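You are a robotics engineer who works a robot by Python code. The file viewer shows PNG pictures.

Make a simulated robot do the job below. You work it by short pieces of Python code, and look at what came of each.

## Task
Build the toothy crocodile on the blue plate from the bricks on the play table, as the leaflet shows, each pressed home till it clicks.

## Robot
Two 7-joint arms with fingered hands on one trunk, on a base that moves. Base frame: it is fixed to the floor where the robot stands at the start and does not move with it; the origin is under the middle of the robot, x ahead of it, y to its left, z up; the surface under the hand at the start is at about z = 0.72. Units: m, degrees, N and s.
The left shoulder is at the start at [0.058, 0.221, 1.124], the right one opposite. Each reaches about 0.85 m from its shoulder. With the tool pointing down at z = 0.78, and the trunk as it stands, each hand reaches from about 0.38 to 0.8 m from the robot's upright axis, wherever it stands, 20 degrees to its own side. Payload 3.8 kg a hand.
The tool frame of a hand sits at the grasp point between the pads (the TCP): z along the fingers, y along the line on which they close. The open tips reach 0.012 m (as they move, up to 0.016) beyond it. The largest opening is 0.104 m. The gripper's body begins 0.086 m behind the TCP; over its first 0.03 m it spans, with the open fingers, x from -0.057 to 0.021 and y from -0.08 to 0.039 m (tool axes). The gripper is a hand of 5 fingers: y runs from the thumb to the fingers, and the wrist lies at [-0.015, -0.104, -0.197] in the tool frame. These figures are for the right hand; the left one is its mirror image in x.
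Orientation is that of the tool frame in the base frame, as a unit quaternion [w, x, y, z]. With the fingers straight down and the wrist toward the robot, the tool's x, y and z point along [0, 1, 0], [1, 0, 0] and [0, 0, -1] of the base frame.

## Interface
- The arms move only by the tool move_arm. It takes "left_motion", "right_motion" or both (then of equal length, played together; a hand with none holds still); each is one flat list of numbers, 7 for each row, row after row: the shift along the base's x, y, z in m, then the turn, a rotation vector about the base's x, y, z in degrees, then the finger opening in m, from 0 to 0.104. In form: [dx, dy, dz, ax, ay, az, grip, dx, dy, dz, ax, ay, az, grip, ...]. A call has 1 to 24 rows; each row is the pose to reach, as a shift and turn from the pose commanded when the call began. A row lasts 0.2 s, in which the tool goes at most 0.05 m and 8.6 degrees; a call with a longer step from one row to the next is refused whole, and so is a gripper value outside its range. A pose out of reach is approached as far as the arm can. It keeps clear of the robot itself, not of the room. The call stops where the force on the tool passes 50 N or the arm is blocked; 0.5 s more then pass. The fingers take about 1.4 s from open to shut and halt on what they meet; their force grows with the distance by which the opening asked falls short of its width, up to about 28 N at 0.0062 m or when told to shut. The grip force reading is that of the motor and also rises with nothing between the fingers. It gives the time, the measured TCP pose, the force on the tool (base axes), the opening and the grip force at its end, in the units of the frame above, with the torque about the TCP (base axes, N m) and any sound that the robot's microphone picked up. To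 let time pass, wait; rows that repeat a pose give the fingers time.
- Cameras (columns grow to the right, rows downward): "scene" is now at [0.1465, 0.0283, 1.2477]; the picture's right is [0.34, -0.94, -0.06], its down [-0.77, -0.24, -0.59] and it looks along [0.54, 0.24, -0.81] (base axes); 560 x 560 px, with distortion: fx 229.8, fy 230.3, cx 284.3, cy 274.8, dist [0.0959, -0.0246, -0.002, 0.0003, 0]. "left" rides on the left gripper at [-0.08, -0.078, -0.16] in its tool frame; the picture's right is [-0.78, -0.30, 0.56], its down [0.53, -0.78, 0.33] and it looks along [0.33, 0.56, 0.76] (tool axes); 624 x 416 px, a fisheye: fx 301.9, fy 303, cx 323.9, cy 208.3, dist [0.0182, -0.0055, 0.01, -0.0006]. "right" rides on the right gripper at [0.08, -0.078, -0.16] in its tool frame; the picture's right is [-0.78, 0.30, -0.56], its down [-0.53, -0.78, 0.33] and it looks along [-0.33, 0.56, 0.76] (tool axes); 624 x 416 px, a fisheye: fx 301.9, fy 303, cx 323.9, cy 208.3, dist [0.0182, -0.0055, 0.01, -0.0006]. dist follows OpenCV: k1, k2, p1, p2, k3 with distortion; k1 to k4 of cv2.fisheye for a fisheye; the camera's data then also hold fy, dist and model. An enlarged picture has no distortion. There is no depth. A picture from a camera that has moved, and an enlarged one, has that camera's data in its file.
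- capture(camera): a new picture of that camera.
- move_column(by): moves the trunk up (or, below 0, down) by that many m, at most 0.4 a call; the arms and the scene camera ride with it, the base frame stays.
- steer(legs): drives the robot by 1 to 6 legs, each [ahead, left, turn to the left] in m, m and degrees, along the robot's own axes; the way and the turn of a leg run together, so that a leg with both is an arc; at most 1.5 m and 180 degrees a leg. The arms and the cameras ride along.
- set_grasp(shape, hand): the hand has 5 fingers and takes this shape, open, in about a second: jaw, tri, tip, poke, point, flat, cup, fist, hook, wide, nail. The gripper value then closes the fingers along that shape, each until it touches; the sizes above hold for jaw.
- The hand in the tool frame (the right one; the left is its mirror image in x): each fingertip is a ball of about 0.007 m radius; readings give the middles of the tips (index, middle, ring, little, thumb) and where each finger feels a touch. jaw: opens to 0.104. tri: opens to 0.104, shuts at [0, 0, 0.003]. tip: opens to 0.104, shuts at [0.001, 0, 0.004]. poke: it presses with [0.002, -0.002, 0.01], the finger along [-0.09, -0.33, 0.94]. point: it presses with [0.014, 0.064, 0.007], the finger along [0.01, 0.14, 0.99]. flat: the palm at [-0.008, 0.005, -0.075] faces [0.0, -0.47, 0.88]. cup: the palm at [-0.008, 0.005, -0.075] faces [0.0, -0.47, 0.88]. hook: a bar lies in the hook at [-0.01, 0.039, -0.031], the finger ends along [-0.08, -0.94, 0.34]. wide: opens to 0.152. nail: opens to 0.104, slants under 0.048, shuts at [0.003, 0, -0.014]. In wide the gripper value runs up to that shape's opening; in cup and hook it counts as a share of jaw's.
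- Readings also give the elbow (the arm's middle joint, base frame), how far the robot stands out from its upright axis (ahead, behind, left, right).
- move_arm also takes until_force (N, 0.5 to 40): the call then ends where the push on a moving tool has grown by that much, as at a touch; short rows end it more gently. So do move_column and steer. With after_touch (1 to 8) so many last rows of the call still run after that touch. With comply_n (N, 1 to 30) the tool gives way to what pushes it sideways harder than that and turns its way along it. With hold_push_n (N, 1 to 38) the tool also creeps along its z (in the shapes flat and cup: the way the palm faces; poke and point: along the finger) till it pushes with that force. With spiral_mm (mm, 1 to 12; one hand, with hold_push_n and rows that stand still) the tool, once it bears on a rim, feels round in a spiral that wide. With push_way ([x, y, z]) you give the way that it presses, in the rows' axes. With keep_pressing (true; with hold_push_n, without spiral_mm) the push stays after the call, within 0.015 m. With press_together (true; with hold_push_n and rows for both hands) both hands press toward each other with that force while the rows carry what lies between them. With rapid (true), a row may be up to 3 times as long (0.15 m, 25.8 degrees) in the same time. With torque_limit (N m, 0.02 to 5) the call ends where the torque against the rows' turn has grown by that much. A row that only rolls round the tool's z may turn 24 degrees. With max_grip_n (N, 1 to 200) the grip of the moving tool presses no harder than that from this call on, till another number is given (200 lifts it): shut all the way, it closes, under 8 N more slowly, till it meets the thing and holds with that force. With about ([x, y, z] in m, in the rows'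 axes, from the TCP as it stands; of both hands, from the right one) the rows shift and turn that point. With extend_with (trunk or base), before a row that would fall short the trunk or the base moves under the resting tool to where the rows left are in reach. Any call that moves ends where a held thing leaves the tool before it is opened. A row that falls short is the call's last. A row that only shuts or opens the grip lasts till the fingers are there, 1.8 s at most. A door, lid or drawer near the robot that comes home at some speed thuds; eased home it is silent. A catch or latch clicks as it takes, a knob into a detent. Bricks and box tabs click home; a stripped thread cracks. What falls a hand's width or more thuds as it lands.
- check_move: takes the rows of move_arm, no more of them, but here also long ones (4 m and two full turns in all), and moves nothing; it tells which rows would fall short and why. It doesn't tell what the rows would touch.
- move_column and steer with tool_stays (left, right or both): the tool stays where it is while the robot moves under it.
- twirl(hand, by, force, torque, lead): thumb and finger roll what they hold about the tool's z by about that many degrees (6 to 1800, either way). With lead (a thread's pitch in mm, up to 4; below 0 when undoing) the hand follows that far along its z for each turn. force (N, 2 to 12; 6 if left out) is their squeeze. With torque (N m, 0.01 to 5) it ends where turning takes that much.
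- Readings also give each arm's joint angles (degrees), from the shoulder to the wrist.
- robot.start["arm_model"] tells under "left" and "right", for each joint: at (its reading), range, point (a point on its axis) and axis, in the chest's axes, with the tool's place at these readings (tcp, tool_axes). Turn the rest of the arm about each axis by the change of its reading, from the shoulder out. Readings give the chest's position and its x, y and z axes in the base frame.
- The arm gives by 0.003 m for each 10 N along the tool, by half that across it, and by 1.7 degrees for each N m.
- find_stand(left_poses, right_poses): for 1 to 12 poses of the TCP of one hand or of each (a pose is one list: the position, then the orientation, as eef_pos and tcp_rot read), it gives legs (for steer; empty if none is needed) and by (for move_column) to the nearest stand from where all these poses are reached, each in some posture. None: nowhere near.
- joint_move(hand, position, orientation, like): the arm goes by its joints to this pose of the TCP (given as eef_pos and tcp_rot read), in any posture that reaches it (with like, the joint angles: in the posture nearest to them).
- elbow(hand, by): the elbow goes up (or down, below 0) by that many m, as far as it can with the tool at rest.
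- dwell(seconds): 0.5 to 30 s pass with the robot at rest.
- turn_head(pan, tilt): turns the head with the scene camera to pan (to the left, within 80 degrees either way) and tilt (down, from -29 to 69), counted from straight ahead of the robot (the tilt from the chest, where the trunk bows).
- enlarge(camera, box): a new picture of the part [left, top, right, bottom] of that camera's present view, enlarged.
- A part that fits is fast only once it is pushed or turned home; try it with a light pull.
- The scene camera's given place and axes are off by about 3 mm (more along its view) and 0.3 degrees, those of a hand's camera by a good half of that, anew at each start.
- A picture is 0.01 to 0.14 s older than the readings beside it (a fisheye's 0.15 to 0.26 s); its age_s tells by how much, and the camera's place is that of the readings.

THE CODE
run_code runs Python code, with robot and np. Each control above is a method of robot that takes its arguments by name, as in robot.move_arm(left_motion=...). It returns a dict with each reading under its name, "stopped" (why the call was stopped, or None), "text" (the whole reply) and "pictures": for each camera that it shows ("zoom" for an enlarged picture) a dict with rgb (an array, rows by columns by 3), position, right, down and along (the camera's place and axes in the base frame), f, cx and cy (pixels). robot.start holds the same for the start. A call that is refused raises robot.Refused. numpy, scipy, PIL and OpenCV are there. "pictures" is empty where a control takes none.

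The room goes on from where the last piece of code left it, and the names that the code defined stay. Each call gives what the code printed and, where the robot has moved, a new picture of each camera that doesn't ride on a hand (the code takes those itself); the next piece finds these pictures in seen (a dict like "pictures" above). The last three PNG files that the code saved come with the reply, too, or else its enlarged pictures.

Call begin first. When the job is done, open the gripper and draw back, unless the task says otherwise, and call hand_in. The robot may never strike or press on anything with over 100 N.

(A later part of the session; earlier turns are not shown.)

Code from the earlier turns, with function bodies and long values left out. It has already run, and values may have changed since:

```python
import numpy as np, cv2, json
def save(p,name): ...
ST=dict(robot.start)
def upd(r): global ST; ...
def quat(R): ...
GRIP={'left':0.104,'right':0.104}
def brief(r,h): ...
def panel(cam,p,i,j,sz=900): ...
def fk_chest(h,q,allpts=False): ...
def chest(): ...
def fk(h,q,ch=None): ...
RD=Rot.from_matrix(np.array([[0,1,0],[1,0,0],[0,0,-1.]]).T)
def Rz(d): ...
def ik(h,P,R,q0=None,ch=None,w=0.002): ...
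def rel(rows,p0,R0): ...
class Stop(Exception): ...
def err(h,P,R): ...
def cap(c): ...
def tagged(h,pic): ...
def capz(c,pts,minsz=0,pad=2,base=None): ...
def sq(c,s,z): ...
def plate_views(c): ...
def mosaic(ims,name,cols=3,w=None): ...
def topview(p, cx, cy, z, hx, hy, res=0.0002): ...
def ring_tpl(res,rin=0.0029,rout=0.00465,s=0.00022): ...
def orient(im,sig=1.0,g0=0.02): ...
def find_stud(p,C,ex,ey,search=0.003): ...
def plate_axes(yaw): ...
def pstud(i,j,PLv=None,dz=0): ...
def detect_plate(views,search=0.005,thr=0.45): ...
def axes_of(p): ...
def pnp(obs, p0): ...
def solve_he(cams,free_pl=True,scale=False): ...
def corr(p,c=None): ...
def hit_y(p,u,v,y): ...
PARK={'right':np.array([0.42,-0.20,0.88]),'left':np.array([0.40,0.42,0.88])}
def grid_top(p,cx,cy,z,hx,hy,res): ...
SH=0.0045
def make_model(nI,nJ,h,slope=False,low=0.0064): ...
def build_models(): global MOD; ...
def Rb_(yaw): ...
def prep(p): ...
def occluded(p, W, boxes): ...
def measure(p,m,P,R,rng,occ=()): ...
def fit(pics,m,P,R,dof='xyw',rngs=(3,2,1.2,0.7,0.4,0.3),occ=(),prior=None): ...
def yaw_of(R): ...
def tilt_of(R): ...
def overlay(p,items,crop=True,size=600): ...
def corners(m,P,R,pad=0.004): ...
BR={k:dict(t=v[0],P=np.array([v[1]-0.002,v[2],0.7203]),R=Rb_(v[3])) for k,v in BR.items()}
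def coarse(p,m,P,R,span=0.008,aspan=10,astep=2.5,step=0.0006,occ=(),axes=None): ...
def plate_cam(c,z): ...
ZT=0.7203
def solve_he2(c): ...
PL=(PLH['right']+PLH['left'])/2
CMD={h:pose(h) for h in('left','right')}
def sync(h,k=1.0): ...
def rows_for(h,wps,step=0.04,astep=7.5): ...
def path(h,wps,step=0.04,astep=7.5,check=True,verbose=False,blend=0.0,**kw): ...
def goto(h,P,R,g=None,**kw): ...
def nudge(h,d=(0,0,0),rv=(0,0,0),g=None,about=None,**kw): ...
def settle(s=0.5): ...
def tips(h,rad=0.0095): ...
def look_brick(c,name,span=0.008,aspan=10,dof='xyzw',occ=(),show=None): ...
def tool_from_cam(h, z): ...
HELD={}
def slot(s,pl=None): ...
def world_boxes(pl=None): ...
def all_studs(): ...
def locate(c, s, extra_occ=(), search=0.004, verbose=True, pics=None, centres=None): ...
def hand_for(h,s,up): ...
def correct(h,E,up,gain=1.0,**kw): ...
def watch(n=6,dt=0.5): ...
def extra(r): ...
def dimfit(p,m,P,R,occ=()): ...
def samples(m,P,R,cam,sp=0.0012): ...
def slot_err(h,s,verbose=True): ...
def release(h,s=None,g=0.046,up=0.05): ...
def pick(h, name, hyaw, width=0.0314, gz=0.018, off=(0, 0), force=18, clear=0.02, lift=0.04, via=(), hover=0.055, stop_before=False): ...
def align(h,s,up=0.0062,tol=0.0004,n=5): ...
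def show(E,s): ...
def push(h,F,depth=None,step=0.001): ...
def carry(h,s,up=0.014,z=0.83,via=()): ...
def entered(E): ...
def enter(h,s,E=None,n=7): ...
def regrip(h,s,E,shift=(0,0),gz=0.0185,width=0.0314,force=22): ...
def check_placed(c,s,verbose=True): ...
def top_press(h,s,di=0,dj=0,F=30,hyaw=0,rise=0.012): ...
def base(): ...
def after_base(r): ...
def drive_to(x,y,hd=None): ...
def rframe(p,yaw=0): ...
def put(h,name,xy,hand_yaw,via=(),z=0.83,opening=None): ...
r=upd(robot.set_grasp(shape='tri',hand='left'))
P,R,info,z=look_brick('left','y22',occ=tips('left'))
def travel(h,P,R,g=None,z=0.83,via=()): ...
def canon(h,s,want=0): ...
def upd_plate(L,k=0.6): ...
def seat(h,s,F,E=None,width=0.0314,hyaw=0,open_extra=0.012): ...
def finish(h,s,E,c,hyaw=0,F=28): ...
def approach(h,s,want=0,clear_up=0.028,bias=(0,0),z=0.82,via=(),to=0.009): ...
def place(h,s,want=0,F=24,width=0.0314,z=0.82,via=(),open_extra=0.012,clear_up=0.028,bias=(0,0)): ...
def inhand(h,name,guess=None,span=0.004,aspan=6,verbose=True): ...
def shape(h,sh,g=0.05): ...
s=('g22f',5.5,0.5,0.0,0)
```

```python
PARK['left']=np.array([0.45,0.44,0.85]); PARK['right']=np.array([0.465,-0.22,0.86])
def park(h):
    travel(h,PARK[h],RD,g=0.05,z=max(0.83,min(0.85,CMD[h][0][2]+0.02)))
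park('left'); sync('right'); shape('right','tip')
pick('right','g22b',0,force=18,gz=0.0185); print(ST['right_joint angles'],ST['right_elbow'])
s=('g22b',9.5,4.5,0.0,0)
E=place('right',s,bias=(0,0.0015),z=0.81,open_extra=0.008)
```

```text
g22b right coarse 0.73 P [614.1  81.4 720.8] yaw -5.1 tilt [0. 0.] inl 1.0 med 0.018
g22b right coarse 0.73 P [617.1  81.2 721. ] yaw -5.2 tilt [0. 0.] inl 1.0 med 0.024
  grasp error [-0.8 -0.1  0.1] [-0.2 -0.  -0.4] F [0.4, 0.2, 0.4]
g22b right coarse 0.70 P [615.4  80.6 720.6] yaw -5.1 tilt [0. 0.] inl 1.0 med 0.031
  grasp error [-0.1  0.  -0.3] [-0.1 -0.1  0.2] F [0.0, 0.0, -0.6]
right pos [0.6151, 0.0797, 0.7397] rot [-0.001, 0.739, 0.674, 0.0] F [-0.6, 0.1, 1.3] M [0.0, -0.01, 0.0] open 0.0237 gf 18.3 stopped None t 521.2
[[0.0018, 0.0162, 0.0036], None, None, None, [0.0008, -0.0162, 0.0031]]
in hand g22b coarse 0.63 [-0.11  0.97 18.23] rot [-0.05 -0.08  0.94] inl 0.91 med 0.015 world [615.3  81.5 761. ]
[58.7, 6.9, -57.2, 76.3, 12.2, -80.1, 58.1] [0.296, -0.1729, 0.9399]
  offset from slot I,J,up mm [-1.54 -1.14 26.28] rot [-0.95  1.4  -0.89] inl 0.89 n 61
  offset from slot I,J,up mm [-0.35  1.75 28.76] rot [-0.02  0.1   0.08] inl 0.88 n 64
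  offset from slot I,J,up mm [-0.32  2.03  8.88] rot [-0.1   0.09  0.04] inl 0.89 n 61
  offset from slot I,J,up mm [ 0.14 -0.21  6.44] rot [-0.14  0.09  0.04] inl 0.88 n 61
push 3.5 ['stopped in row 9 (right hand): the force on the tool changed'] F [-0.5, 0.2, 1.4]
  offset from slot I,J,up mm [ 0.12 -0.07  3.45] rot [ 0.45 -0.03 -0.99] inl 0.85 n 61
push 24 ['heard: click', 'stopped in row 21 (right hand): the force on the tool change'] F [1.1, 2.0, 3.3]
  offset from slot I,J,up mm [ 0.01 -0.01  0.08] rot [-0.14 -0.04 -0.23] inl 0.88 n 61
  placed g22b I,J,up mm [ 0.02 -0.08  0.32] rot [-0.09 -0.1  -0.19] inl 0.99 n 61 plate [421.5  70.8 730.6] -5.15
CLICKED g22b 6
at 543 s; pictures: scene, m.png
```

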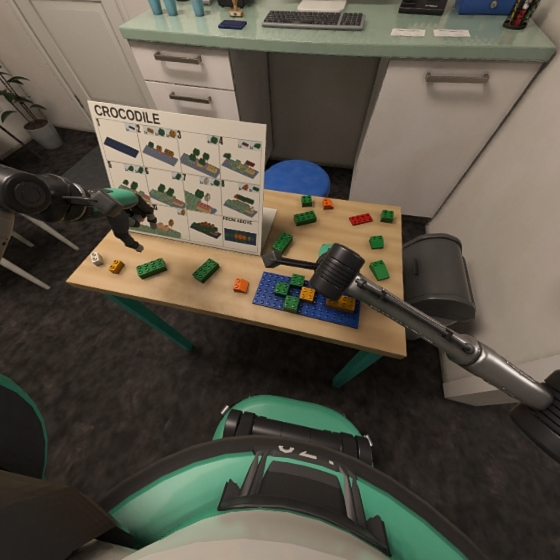

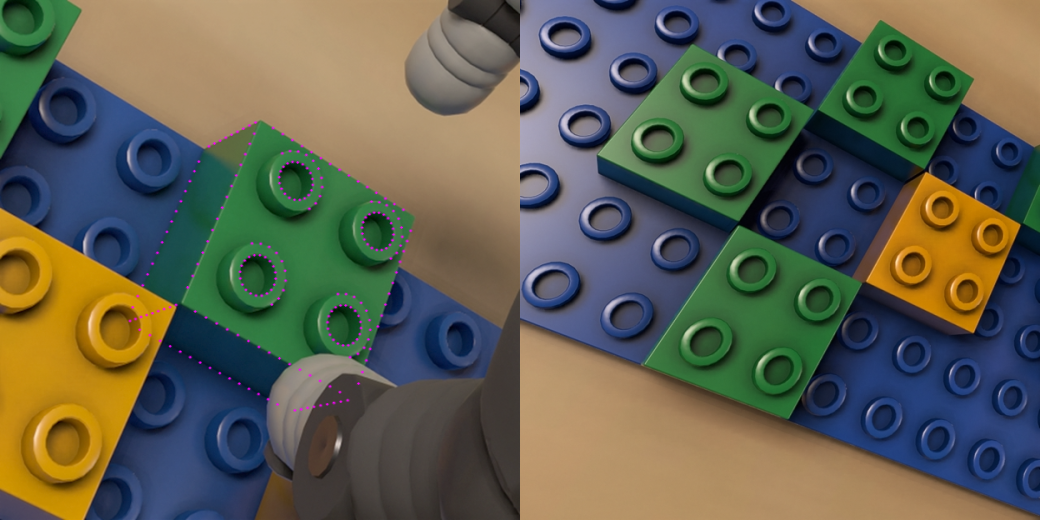

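```python
def reach(h,name,hyaw,dzs=(0.018,0.06,0.11)):
    b=BR[name]; R=Rz(yaw_of(b['R'])+hyaw)*RD
    print(name,'hand yaw',round((yaw_of(b['R'])+hyaw+180)%360-180),[(lambda s_:(s_[0].round(0).tolist(),round(s_[1],1)))(ik(h,b['P']+[0,0,dz],R)) for dz in dzs[:1]],robot.find_stand(**{h+'_poses':[list(b['P']+[0,0,dz])+quat(R) for dz in dzs]})['text'].replace('\n',' '))
for n,hy in(('g22d',0),('g22c',0),('red',0),('gs3',0),('gs3',-180),('gs2',0),('gs2',-180),('o1',180),('o2',0),('o2',180),('g24c',0),('g24c',90),('g24c',-90),('g24a',0),('g24a',90),('g24b',0),('g24b',-90)): reach('right',n,hy)
```

```text
g22d hand yaw -3 [([64.0, 19.0, -48.0, 51.0, 30.0, -54.0, 29.0], np.float64(0.0))] legs: [] by: -0.2
g22c hand yaw 12 [([79.0, -15.0, -78.0, 11.0, 51.0, -32.0, 27.0], np.float64(35.0))] legs: [[0.075, 0.075, 0.0]] by: -0.2
red hand yaw 25 [([62.0, 16.0, -46.0, 52.0, 45.0, -52.0, -4.0], np.float64(0.0))] legs: [] by: -0.2
gs3 hand yaw 117 [([68.0, 36.0, -69.0, 65.0, 104.0, -83.0, -96.0], np.float64(0.0))] legs: [] by: -0.1
gs3 hand yaw -63 [([41.0, 20.0, -46.0, 95.0, -2.0, -111.0, 98.0], np.float64(0.0))] legs: [] by: 0.0
gs2 hand yaw 105 [([80.0, 9.0, -66.0, 11.0, 102.0, -86.0, -110.0], np.float64(0.3))] legs: [[0.075, 0.075, 0.0]] by: -0.1
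gs2 hand yaw -75 [([63.0, 11.0, -59.0, 60.0, 14.0, -104.0, 110.0], np.float64(0.0))] legs: [] by: -0.1
o1 hand yaw 13 [([80.0, -9.0, -71.0, 11.0, 55.0, -35.0, 13.0], np.float64(15.5))] legs: [[0.075, 0.075, 0.0]] by: -0.1
o2 hand yaw -101 [([13.0, -22.0, -10.0, 103.0, -62.0, -114.0, 91.0], np.float64(1.6))] legs: [] by: 0.0
o2 hand yaw 79 [([34.0, 61.0, -45.0, 111.0, 86.0, -57.0, -49.0], np.float64(0.0))] legs: [] by: 0.0
g24c hand yaw 25 [([69.0, -2.0, -59.0, 41.0, 38.0, -49.0, 15.0], np.float64(0.0))] legs: [[0.0, 0.0, 15.0]] by: -0.1
g24c hand yaw 115 [([81.0, -10.0, -66.0, 11.0, 97.0, -66.0, -104.0], np.float64(63.8))] legs: [[0.15, 0.15, 0.0]] by: -0.1
g24c hand yaw -65 [([80.0, -22.0, -90.0, 15.0, 41.0, -75.0, 112.0], np.float64(44.2))] legs: [[0.075, 0.15, 0.0]] by: -0.1
g24a hand yaw -32 [([48.0, 16.0, -59.0, 92.0, 4.0, -97.0, 84.0], np.float64(0.0))] legs: [] by: 0.0
g24a hand yaw 58 [([53.0, 34.0, -57.0, 90.0, 63.0, -55.0, -17.0], np.float64(0.0))] legs: [] by: 0.0
g24b hand yaw 70 [([61.0, 3.0, -56.0, 59.0, 60.0, -59.0, -32.0], np.float64(0.0))] legs: [] by: -0.1
g24b hand yaw -20 [([70.0, -6.0, -81.0, 60.0, 21.0, -83.0, 89.0], np.float64(0.0))] legs: [] by: -0.2
at 543 s; pictures: scene
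```

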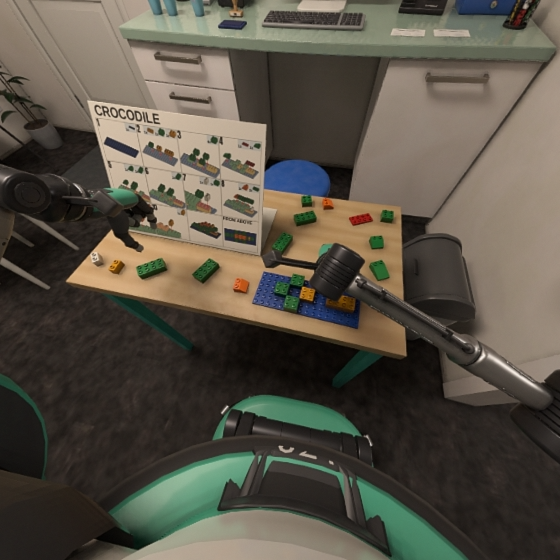

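```python
pick('right','g22d',0,force=18,gz=0.0185); print(ST['right_joint angles'],ST['right_elbow'])
s=('g22d',9.5,0.5,0.0,0)
E=place('right',s,bias=(0,-0.0015),z=0.81,open_extra=0.008)
```

```text
g22d right coarse 0.75 P [ 727.1 -133.4  721. ] yaw -4.2 tilt [0. 0.] inl 0.99 med 0.021
g22d right coarse 0.71 P [ 727.8 -133.5  720.4] yaw -4.4 tilt [0. 0.] inl 0.99 med 0.028
  grasp error [-1.3  0.8  0.2] [-0.   0.1  0.1] F [-0.1, -0.7, 0.3]
g22d right coarse 0.73 P [ 727.5 -131.9  721.4] yaw -4.3 tilt [0. 0.] inl 1.0 med 0.024
  grasp error [ 0.7  0.3 -0.6] [-0.1  0.2  0.1] F [-0.5, 0.1, -0.2]
g22d right coarse 0.72 P [ 729.4 -132.2  721.3] yaw -4.3 tilt [0. 0.] inl 1.0 med 0.025
  grasp error [-0.7 -0.   0.4] [-0.1  0.3  0.1] F [-0.6, -0.3, 0.0]
right pos [0.7275, -0.1325, 0.739] rot [0.001, 0.734, 0.68, 0.002] F [0.7, -0.4, -0.3] M [0.01, -0.01, -0.01] open 0.0259 gf 18.0 stopped None t 554.5
[[0.0001, 0.0166, 0.0045], None, None, None, [-0.0002, -0.0147, 0.003]]
in hand g22d coarse 0.60 [-0.61  1.54 18.05] rot [-0.7   0.29 -0.63] inl 0.91 med 0.025 world [ 728.6 -132.4  761.5]
[64.7, 19.3, -44.5, 55.8, 27.8, -60.6, 29.9] [0.3086, -0.238, 0.9725]
  offset from slot I,J,up mm [-0.08  1.71 27.23] rot [-0.42 -0.41  2.29] inl 0.91 n 38
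  offset from slot I,J,up mm [-0.66 -1.91 27.88] rot [ 0.1   0.59 -1.36] inl 0.91 n 37
  offset from slot I,J,up mm [-0.48 -1.64 27.35] rot [ 0.18  0.04 -0.41] inl 0.91 n 37
  offset from slot I,J,up mm [-0.21 -2.25  9.34] rot [-0.25 -0.07 -0.4 ] inl 0.91 n 36
  offset from slot I,J,up mm [-0.01  0.37  7.16] rot [0.2  0.04 0.11] inl 0.9 n 35
  offset from slot I,J,up mm [-0.06  0.57  5.59] rot [0.16 0.05 0.1 ] inl 0.94 n 35
  offset from slot I,J,up mm [0.94 0.04 6.9 ] rot [-0.44 -0.6   2.03] inl 0.9 n 35
  offset from slot I,J,up mm [0.6  0.05 5.59] rot [-0.03 -0.17  0.17] inl 0.9 n 36
  offset from slot I,J,up mm [-0.15 -0.    5.55] rot [ 0.07  0.26 -1.48] inl 0.92 n 36
push 3.5 ['stopped in row 9 (right hand): the force on the tool changed'] F [-0.3, -0.4, 1.5]
  offset from slot I,J,up mm [ 0.01 -0.01  3.36] rot [ 0.04 -0.56 -0.21] inl 0.91 n 35
push 24 ['heard: click', 'stopped in row 23 (right hand): the force on the tool change'] F [1.1, 0.7, 4.9]
  offset from slot I,J,up mm [ 0.01 -0.02  0.29] rot [ 0.12 -0.19 -0.07] inl 0.89 n 36
  placed g22d I,J,up mm [-0.    0.11  0.14] rot [ 0.2  -0.18 -0.07] inl 1.0 n 40 plate [421.3  70.8 731.4] -6.08
CLICKED g22d 7
at 583 s; pictures: scene, m.png
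```

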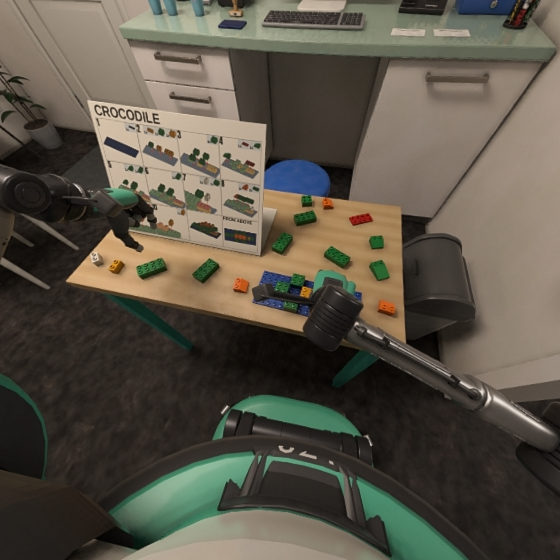

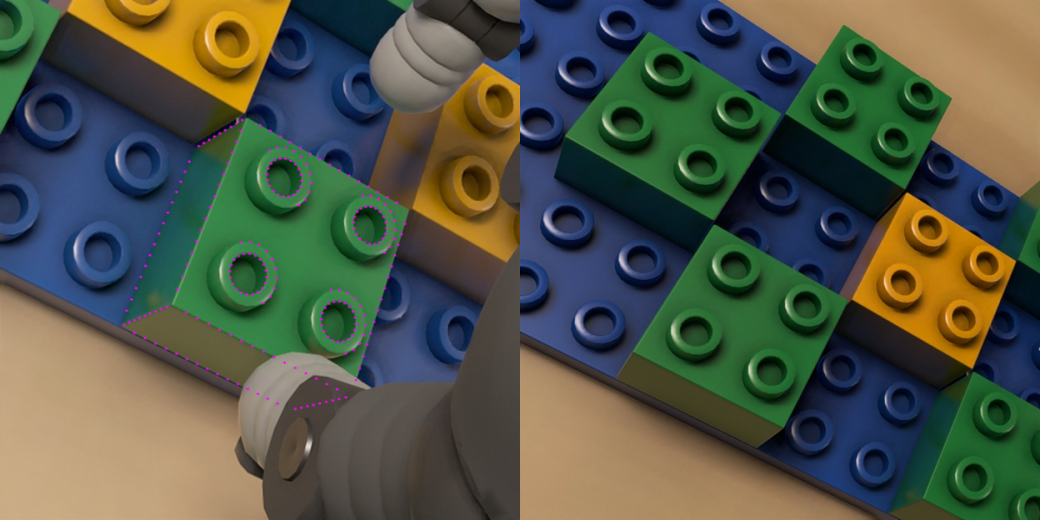

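```python
pick('right','gs3',0,force=18,gz=0.0175,off=(0.008,0),via=[([0.48,-0.06,0.83],Rz(55)*RD)]); print(ST['right_joint angles'],ST['right_elbow'],ST['stands out'])
```

```text
gs3 right coarse 0.71 P [ 526.  -106.   720.4] yaw 116.7 tilt [0. 0.] inl 0.89 med 0.024
gs3 right coarse 0.69 P [ 527.1 -105.3  721.1] yaw 116.6 tilt [0. 0.] inl 0.89 med 0.023
  grasp error [-0.1  0.  -0. ] [-0.   0.1  0.2] F [0.6, -0.4, -0.3]
right pos [0.5317, -0.1025, 0.7386] rot [0.001, -0.229, 0.973, -0.002] F [-0.1, -0.6, 0.0] M [-0.02, -0.01, -0.04] open 0.0259 gf 17.9 stopped None t 594.7
[[0.0029, 0.0165, 0.0039], None, None, None, [0.0026, -0.0162, 0.0028]]
in hand gs3 coarse 0.60 [10.03  0.79 16.65] rot [ 1.19 -0.37  0.37] inl 0.83 med 0.025 world [ 525.2 -107.   762. ]
[62.7, 32.2, -50.7, 67.3, 92.2, -93.5, -90.9] [0.284, -0.2974, 0.9788] [0.643, 0.365, 0.498, 0.435]
at 597 s; pictures: scene, m.png
```

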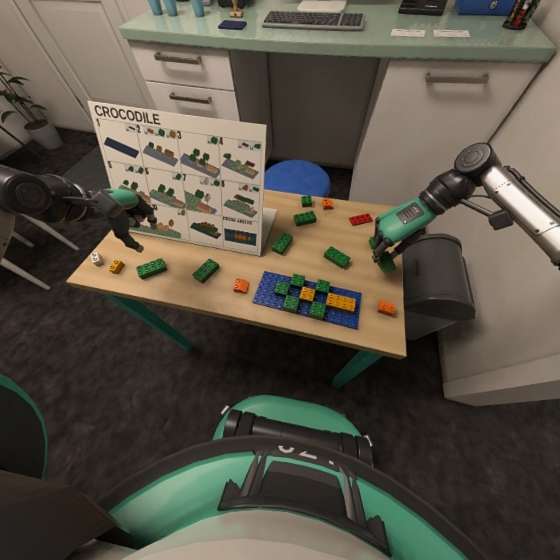

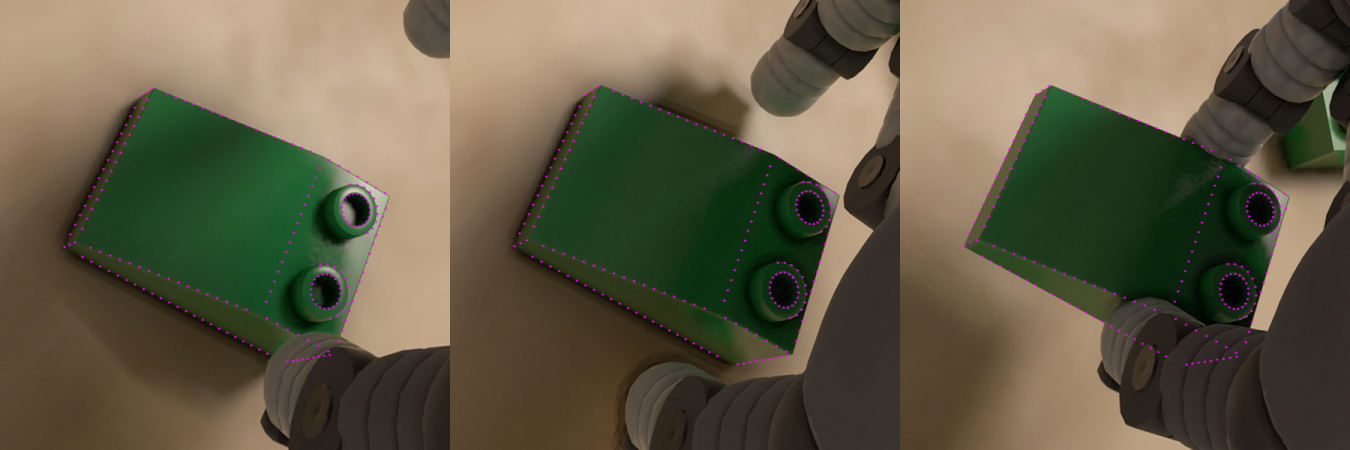

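```python
def top_press(h,s,di=0,dj=0,F=30,hyaw=0,rise=0.012):
    P,R=slot(s); m=MOD[BR[s[0]]['t']]; Rp=Rb_(PL[3]); Rh=Rz(PL[3]+hyaw)*RD
    top=m['h']+SH
    mid=[0.001 if h=='right' else -0.001,-0.0025,0] if ST[h+'_shape']=='tip' else [0,0.002,0]
    T=P+Rp.apply([di,dj,top+0.0117])-Rh.apply(mid)
    c,C=CMD[h]
    if GRIP[h]>0.001:
        if c[2]<T[2]+0.005: nudge(h,[0,0,T[2]+0.008-c[2]],step=0.008)
        nudge(h,g=0.0,max_grip_n=15)
    goto(h,T+[0,0,0.005],Rh,step=0.02)
    r=nudge(h,[0,0,-0.024 if len(m['prof'])==5 else -0.014],step=0.0015,until_force=4); print('touch at',((CMD[h][0]-T)*1000).round(1),r.get(h+'_touch'))
    if not r['stopped']: raise Stop('no touch')
    c=push(h,F) or any('click' in l for l in extra(r)); print(ST[h+'_fingertips'][0],ST[h+'_fingertips'][4])
    nudge(h,[0,0,0.004],step=0.004); nudge(h,[0,0,T[2]+0.010-CMD[h][0][2]],step=0.006); sync(h); return c
PARK['left']=np.array([0.43,0.52,0.86]); goto('left',PARK['left'],RD)
s=('gs3',1.0,2.5,0.0,0)
approach('right',s,0,0.028,(-0.0018,0),0.81,[([0.48,-0.02,0.82],Rz(50)*RD)]); E=align('right',s,tol=0.0005); upd_plate(E['L']); E=enter('right',s)
c=push('right',22); E=slot_err('right',s); show(E,s)
```

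```text
offset from slot I,J,up mm [-1.01  0.95 27.38] rot [-0.66  0.12 -0.4 ] inl 0.8 n 19
  offset from slot I,J,up mm [-1.58  0.21 27.86] rot [-0.08 -0.2  -0.41] inl 0.79 n 20
  offset from slot I,J,up mm [-1.93 -0.39  8.82] rot [-0.19 -0.36  0.47] inl 0.8 n 19
  offset from slot I,J,up mm [-0.08 -0.09  6.31] rot [ 0.1   0.38 -0.  ] inl 0.82 n 16
push 3.5 ['stopped in row 8 (right hand): the force on the tool changed'] F [-0.5, 0.1, 1.7]
  offset from slot I,J,up mm [-0.02 -0.08  3.7 ] rot [-0.06  0.8  -0.23] inl 0.8 n 15
push 22 ['stopped in row 21 (right hand): the force on the tool change'] F [1.9, 1.9, 4.4]
in hand gs3 coarse 0.62 [10.06  0.39 15.06] rot [2.17 0.42 0.39] inl 0.82 med 0.027 world [431.8 174.3 728.2]
plate by right [420.9  70.9 731.8] yaw -5.96 tilt [-0.05  0.05] n 17 / 17 med 0.030
  offset from slot I,J,up mm [-0.01  0.15  0.53] rot [0.04 1.63 0.02] inl 0.82 n 17
at 616 s; pictures: scene, m.png
```

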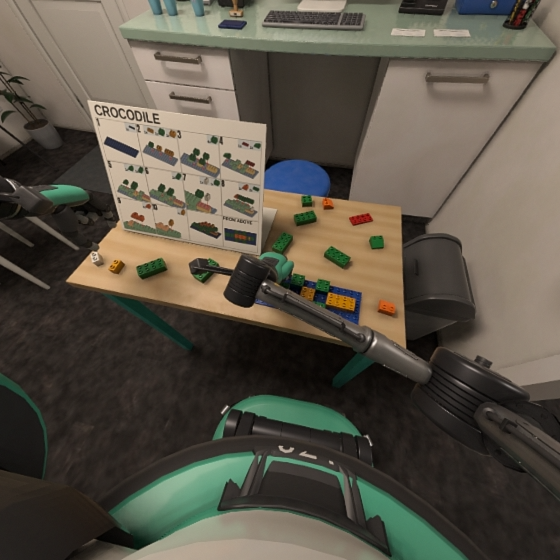

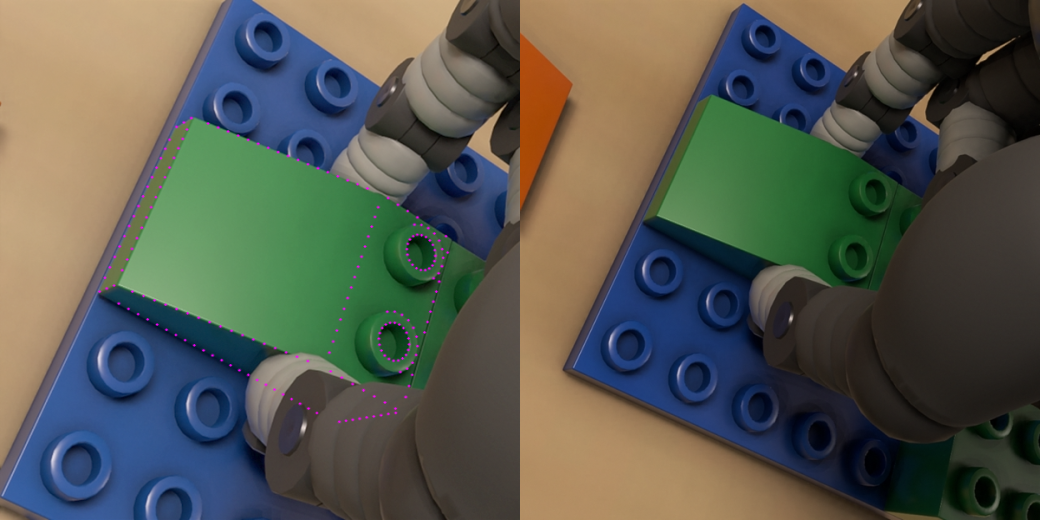

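```python
upd_plate(E['L'])
nudge('right',[0,0,0.0015]); nudge('right',g=0.042); nudge('right',[0,0,0.012],step=0.006); sync('right')
c=top_press('right',s,di=-0.006,F=22)
if c: E=finish('right',s,E,c)
else:
    nudge('right',[0,0,0.012],g=0.04); settle(); E=check_placed('right',s); show(E,s)
```

```text
touch at [ 0.7  3.  -6.7] None
push 22 ['heard: click', 'stopped in row 15 (right hand): the force on the tool change'] F [0.0, 0.6, 3.0]
[0.0019, 0.0038, 0.0038] [-0.0016, -0.0075, 0.0032]
  placed gs3 I,J,up mm [ 0.41  0.75 -1.13] rot [0.61 1.51 0.46] inl 0.87 n 31 plate [419.4  67.2 731.7] -5.72
CLICKED gs3 8
at 633 s; pictures: scene, m.png
```

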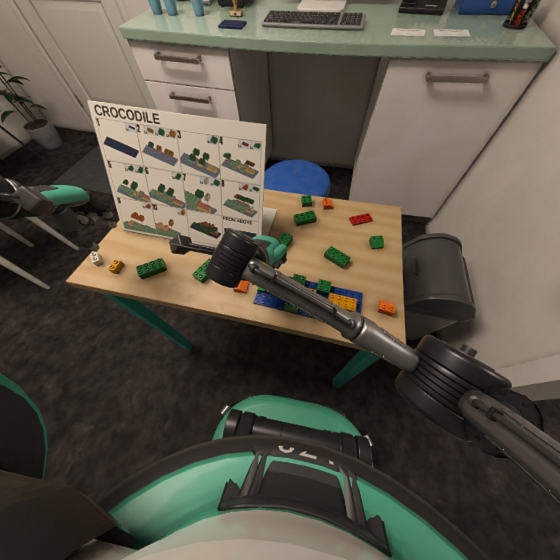

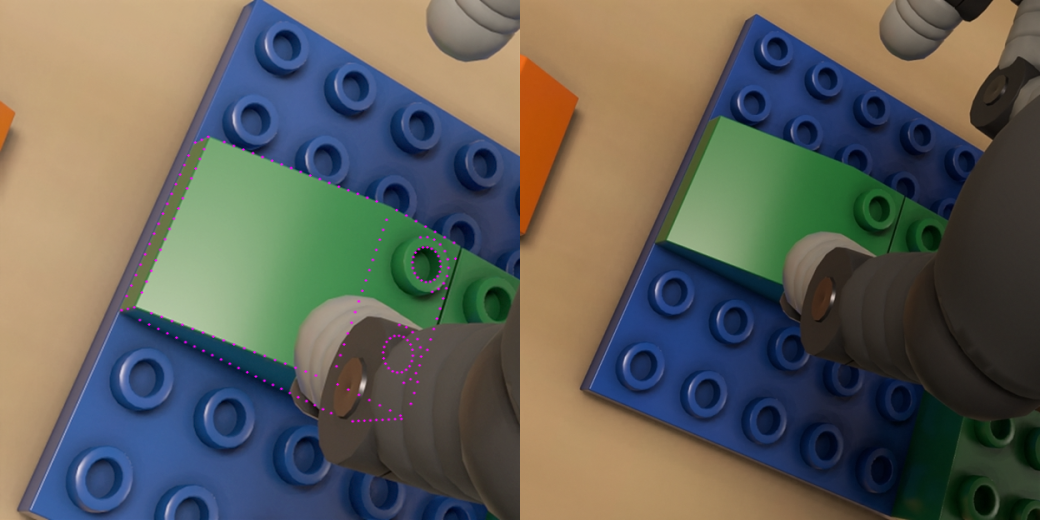

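```python
pick('right','red',0,gz=0.0140,stop_before=True,clear=0.014)
r=nudge('right',[0,0,-0.006],step=0.0006,until_force=1.5); settle(); brief(r,'right'); print(r.get('right_touch'),r['right_fingertips'])
P,R,info,z=inhand('right','red'); mosaic([overlay(z,[(MOD['pl'],P,R)])],'m.png')
```

```text
red right coarse 0.58 P [711.2 -59.7 719.8] yaw 24.2 tilt [0. 0.] inl 0.56 med 0.083
Traceback (most recent call last):
  File "code74", line 2, in <module>
    pick('right','red',0,gz=0.0140,stop_before=True,clear=0.014)
    ~~~~^^^^^^^^^^^^^^^^^^^^^^^^^^^^^^^^^^^^^^^^^^^^^^^^^^^^^^^^
  File "code40", line 21, in pick
    if info['inl']<0.6: mosaic(ims,'m.png'); raise Stop('poor fit')
                                             ^^^^^^^^^^^^^^^^^^^^^^
Stop: poor fit
at 637 s; pictures: scene, m.png
```

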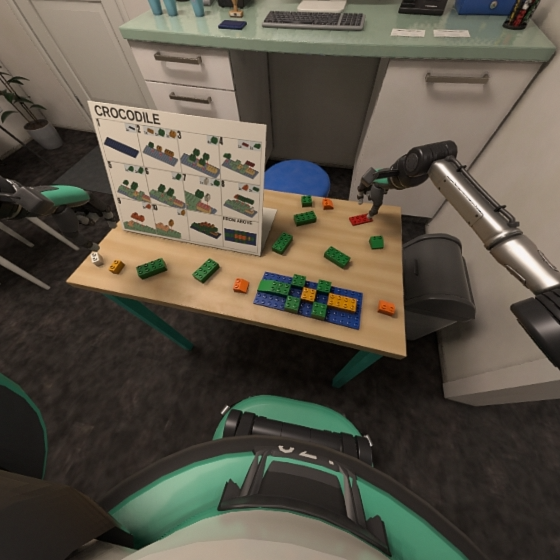

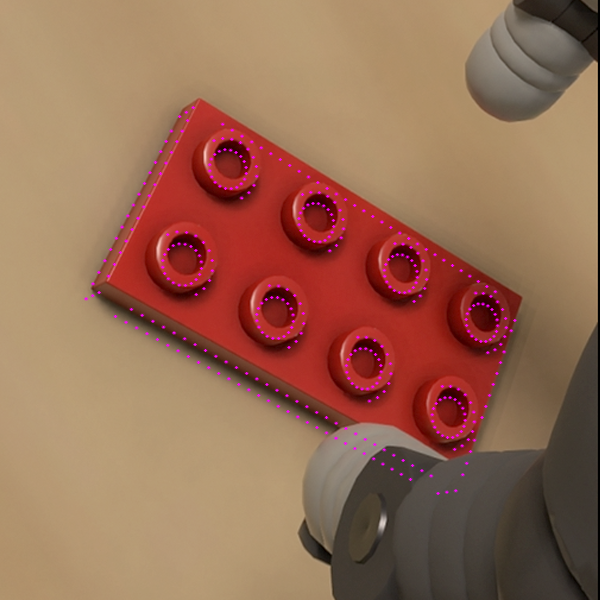

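```python
P,R,info,z=look_brick('right','red',span=0.014,occ=tips('right')); BR['red'].update(P=P,R=R)
pick('right','red',0,gz=0.0140,stop_before=True,clear=0.014)
r=nudge('right',[0,0,-0.006],step=0.0006,until_force=1.5); settle(); brief(r,'right'); print(r.get('right_touch'),r['right_fingertips'])
P,R,info,z=inhand('right','red'); mosaic([overlay(z,[(MOD['pl'],P,R)])],'m.png')
```

```text
red right coarse 0.82 P [712.7 -59.  719.8] yaw 24.3 tilt [0. 0.] inl 0.91 med 0.02
red right coarse 0.79 P [713.  -58.3 721. ] yaw 24.4 tilt [0. 0.] inl 0.9 med 0.022
red right coarse 0.62 P [712.8 -58.9 721.8] yaw 24.3 tilt [0. 0.] inl 0.8 med 0.026
  grasp error [ 0.  -1.2 -0.5] [0.1 0.1 0.4] F [-0.5, 0.3, -0.4]
red right coarse 0.66 P [712.8 -59.4 721.1] yaw 24.3 tilt [0. 0.] inl 0.82 med 0.026
  grasp error [-0.6  0.9 -0.2] [ 0.1  0.1 -0.1] F [0.9, 0.6, -0.2]
red right coarse 0.61 P [713.2 -58.6 720.7] yaw 24.2 tilt [0. 0.] inl 0.82 med 0.025
  grasp error [0.6 0.  0.1] [ 0.1  0.2 -0.1] F [0.0, -0.4, -0.3]
right pos [0.7115, -0.0586, 0.7316] rot [0.001, 0.541, 0.841, 0.0] F [-0.4, -1.4, 0.5] M [0.01, 0.04, 0.01] open 0.0451 gf 0.0 stopped stopped in row 7 (right hand): the force on the tool changed by as much as was asked; the commanded pose now lies on the row's line, as far along as the tool got t 644.6
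[None, None, None, None, [0.0039, -0.034, 0.0118]] [[-0.0005, 0.0299, 0.004], [-0.0082, -0.0042, -0.0479], [-0.0247, -0.0073, -0.0549], [-0.0374, -0.0082, -0.0627], [-0.0003, -0.0306, 0.002]]
in hand red coarse 0.58 [-0.23 -0.46 11.45] rot [ 0.02  0.07 -0.18] inl 0.78 med 0.029 world [712.2 -58.3 719.7]
at 645 s; pictures: scene, m.png
```

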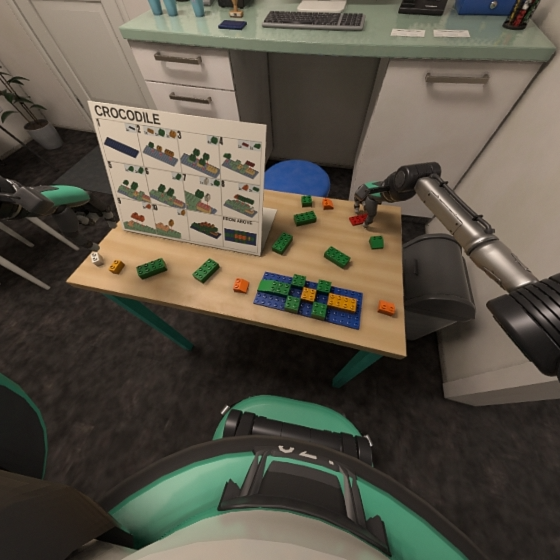

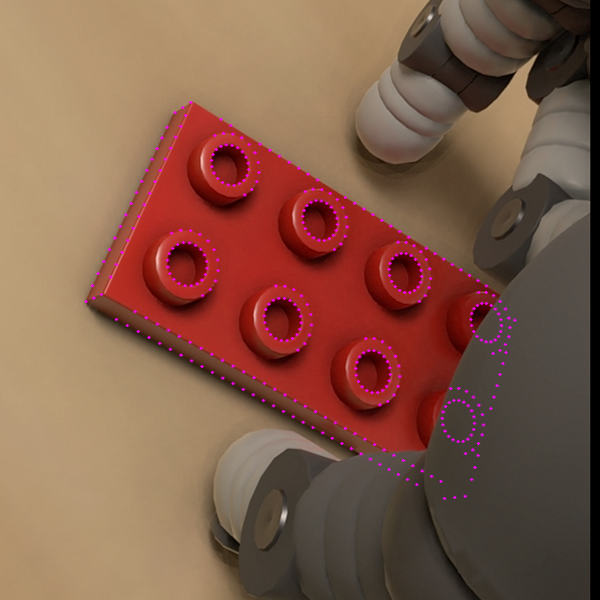

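```python
r=nudge('right',g=0.036); r=nudge('right',g=0.0,max_grip_n=8); r=settle(); brief(r,'right'); print(r.get('right_touch'),r['right_fingertips'][0],r['right_fingertips'][4])
P,R,info,z=inhand('right','red'); ims=[overlay(z,[(MOD['pl'],P,R)])]
nudge('right',[0,0,0.005],step=0.002); r=settle(1.0); brief(r,'right'); print(r.get('right_touch'))
P,R,info,z=inhand('right','red'); ims.append(overlay(z,[(MOD['pl'],P,R)])); mosaic(ims,'m.png')
```

```text
right pos [0.7112, -0.0569, 0.7353] rot [0.002, 0.541, 0.841, 0.001] F [-0.9, 1.6, 4.5] M [-0.01, 0.11, 0.0] open 0.0252 gf 7.8 stopped None t 647.0
[[-0.003, 0.0157, 0.0089], None, None, None, [-0.0018, -0.0167, 0.0094]] [0.001, 0.0157, 0.0021] [0.0001, -0.0164, 0.0022]
in hand red coarse 0.48 [-0.73  0.63 14.56] rot [-0.05 -0.16 -2.07] inl 0.68 med 0.038 world [713.4 -57.4 720.3]
right pos [0.7119, -0.058, 0.7375] rot [0.001, 0.541, 0.841, 0.0] F [-0.8, 0.1, 0.2] M [-0.02, -0.01, -0.01] open 0.0248 gf 7.9 stopped None t 649.0
[[-0.0047, 0.0148, 0.0087], None, None, None, [-0.005, -0.0159, 0.0097]]
in hand red coarse 0.48 [-0.91  0.64 14.49] rot [-2.3  -0.76 -2.34] inl 0.71 med 0.035 world [714.  -59.8 722.4]
at 649 s; pictures: scene, m.png
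```

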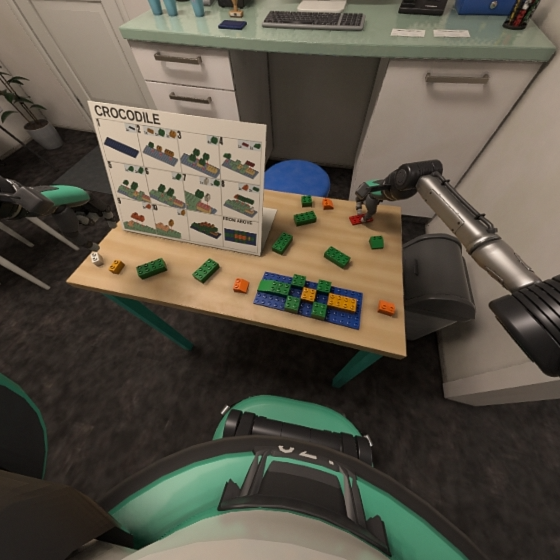

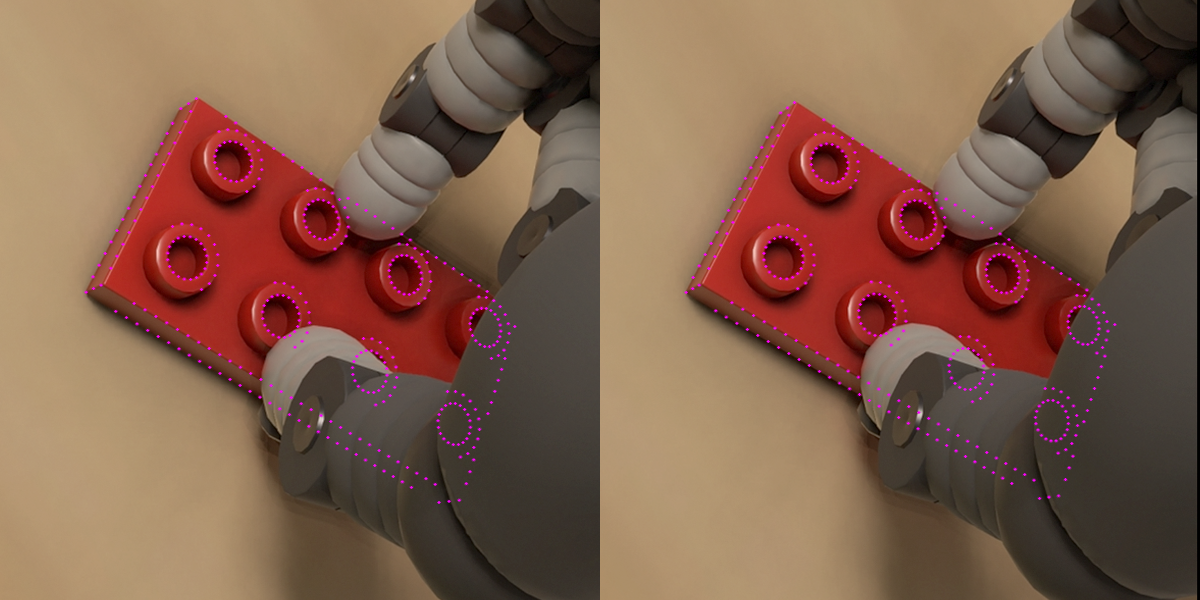

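```python
r=nudge('right',[0,0,-0.006],step=0.0007,until_force=1.5); nudge('right',g=0.045); nudge('right',[0,0,0.012],step=0.006); nudge('right',[0,0,0.045],step=0.02); sync('right'); settle()
upd(robot.set_grasp(shape='nail',hand='right')); GRIP['right']=0.1; r=nudge('right',g=0.0415); r=settle(); print(r['right_fingertips'],r['right_opening'])
P,R,info,z=look_brick('right','red',occ=tips('right')); BR['red'].update(P=P,R=R); ims=[overlay(z,[(MOD['pl'],P,R)])]
mid=(np.array(r['right_fingertips'][0])+np.array(r['right_fingertips'][4]))/2; print(mid)
Rh=Rz(yaw_of(R))*RD; T=np.r_[P[:2],ZT+0.007+0.005]-Rh.apply(mid)
path('right',[(T+[0,0,0.02],Rh)]); path('right',[(T,Rh)],step=0.004,until_force=3); settle()
for it in range(2):
    P,R,info,z=look_brick('right','red',span=0.004,occ=tips('right')); tp,tR=tool_from_cam('right',z); e=P-(tp+tR.apply(mid)); print(e*1000)
    if np.abs(e[:2]).max()<0.0007 or info['inl']<0.5: break
    nudge('right',[e[0],e[1],0]); settle()
HELD['right']=('red',tR.inv().apply(P-tp),tR.inv()*R)
ims.append(overlay(z,[(MOD['pl'],P,R)])); mosaic(ims,'m.png')
```

```text
[[0.0004, 0.0278, -0.0128], [-0.0089, -0.0042, -0.0469], [-0.025, -0.0065, -0.0543], [-0.0371, -0.0077, -0.0615], [0.0013, -0.0283, -0.0147]] 0.0414
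red right coarse 0.80 P [712.3 -58.9 720.5] yaw 22.5 tilt [0. 0.] inl 0.89 med 0.028
[ 0.00085 -0.00025 -0.01375]
red right coarse 0.61 P [713.7 -59.  719.7] yaw 22.4 tilt [0. 0.] inl 0.77 med 0.025
[  0.21296166  -0.84994503 -10.6425115 ]
red right coarse 0.60 P [713.7 -58.9 719.9] yaw 22.4 tilt [0. 0.] inl 0.77 med 0.03
[  0.14425229  -0.60677052 -10.57156007]
at 661 s; pictures: scene, m.png
```

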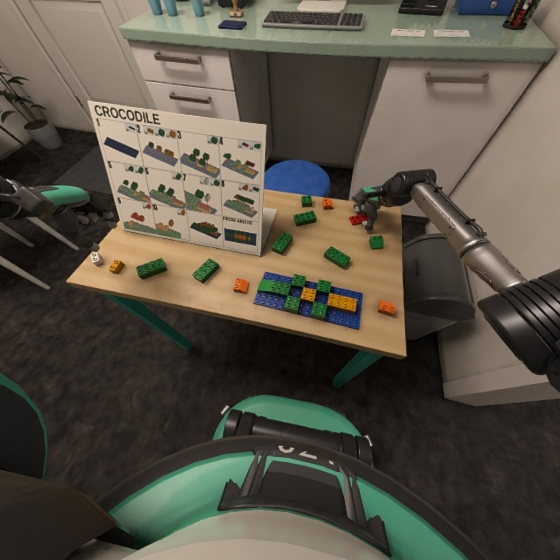

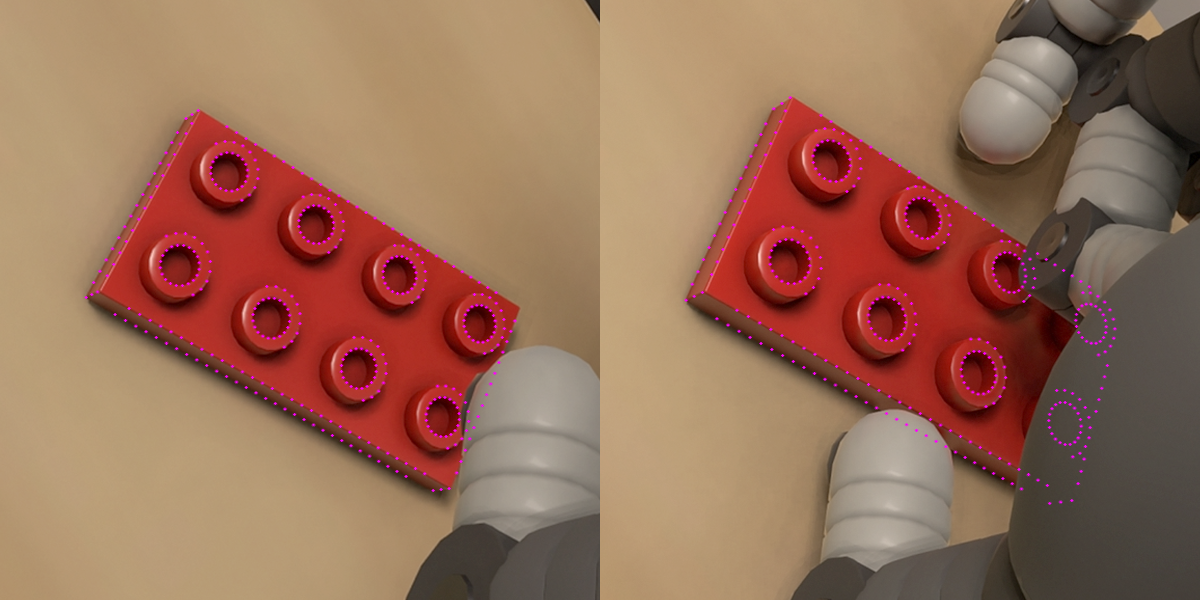

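```python
save({'rgb':overlay(z,[(MOD['pl'],P,R)],size=1100)},'z.png')
r=nudge('right',[0,0,-0.009],step=0.0008,until_force=2.0); brief(r,'right'); print(r.get('right_touch'))
r=upd(robot.move_arm(right_motion=[0,0,0,0,0,0,0.0415]*3,hold_push_n=3)); brief(r,'right'); print(extra(r))
r=upd(robot.move_arm(right_motion=[0,0,0,0,0,0,0.0]*6,hold_push_n=3,max_grip_n=5)); GRIP['right']=0.0; brief(r,'right'); print(extra(r),r['right_fingertips'][0],r['right_fingertips'][4]); sync('right')
r=settle(1.0); brief(r,'right')
HELD['right']=('red',HELD['right'][1]-[0,0,0.0035],HELD['right'][2])
P,R,info,z=inhand('right','red'); ims=[overlay(z,[(MOD['pl'],P,R)])]
nudge('right',[0,0,0.008],step=0.004); r=settle(1.0); brief(r,'right'); print(r.get('right_touch')); sync('right')
P,R,info,z=inhand('right','red'); ims.append(overlay(z,[(MOD['pl'],P,R)])); mosaic(ims,'m.png')
```

```text
right pos [0.7132, -0.0587, 0.7137] rot [-0.004, 0.555, 0.832, 0.0] F [-0.9, 0.5, 0.5] M [-0.01, 0.0, -0.01] open 0.0421 gf 0.0 stopped stopped in row 7 (right hand): the force on the tool changed by as much as was asked; the commanded pose now lies on the row's line, as far along as the tool got t 662.8
[[0.0052, 0.0247, -0.0068], None, None, None, None]
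right pos [0.7135, -0.0584, 0.7136] rot [-0.004, 0.555, 0.832, 0.002] F [0.9, -1.0, 4.3] M [0.04, -0.08, -0.04] open 0.0413 gf 0.1 stopped None t 663.6
['left_mean force: [0.07, 0.19, -0.15]', 'right_mean force: [0.07, -0.47, 1.59]', 'right_touch: [[0.0052, 0.0242, -0.0072], -, -, -, -]']
right pos [0.7128, -0.0588, 0.7132] rot [-0.004, 0.555, 0.832, 0.001] F [-1.3, -0.3, 4.3] M [-0.01, -0.04, 0.0] open 0.0275 gf 5.4 stopped None t 665.3
['left_mean force: [-0.16, 0.09, 0.17]', 'right_mean force: [0.09, -0.09, 2.84]', 'right_touch: [[0.0011, 0.0149, -0.0095], -, -, -, [0.0002, -0.0172, -0.01]]'] [0.0023, 0.0201, -0.0141] [0.0009, -0.0219, -0.0147]
right pos [0.7129, -0.0588, 0.7132] rot [-0.004, 0.555, 0.832, 0.001] F [-1.0, -0.7, 3.9] M [0.01, -0.01, 0.01] open 0.0274 gf 5.0 stopped None t 666.3
in hand red coarse 0.55 [ 0.3   0.44 -7.63] rot [-0.53 -0.26 -0.62] inl 0.71 med 0.028 world [714.2 -60.3 721.4]
right pos [0.7138, -0.0596, 0.7197] rot [-0.004, 0.555, 0.832, 0.001] F [0.7, 0.6, -0.2] M [0.04, 0.0, 0.0] open 0.0267 gf 4.9 stopped None t 668.1
[[0.0019, 0.0147, -0.0104], None, None, None, [-0.0006, -0.0159, -0.01]]
in hand red coarse 0.51 [ 0.33  0.34 -7.16] rot [-3.7  -0.32 -0.84] inl 0.75 med 0.025 world [714.7 -59.7 727.5]
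at 668 s; pictures: scene, z.png, m.png
```

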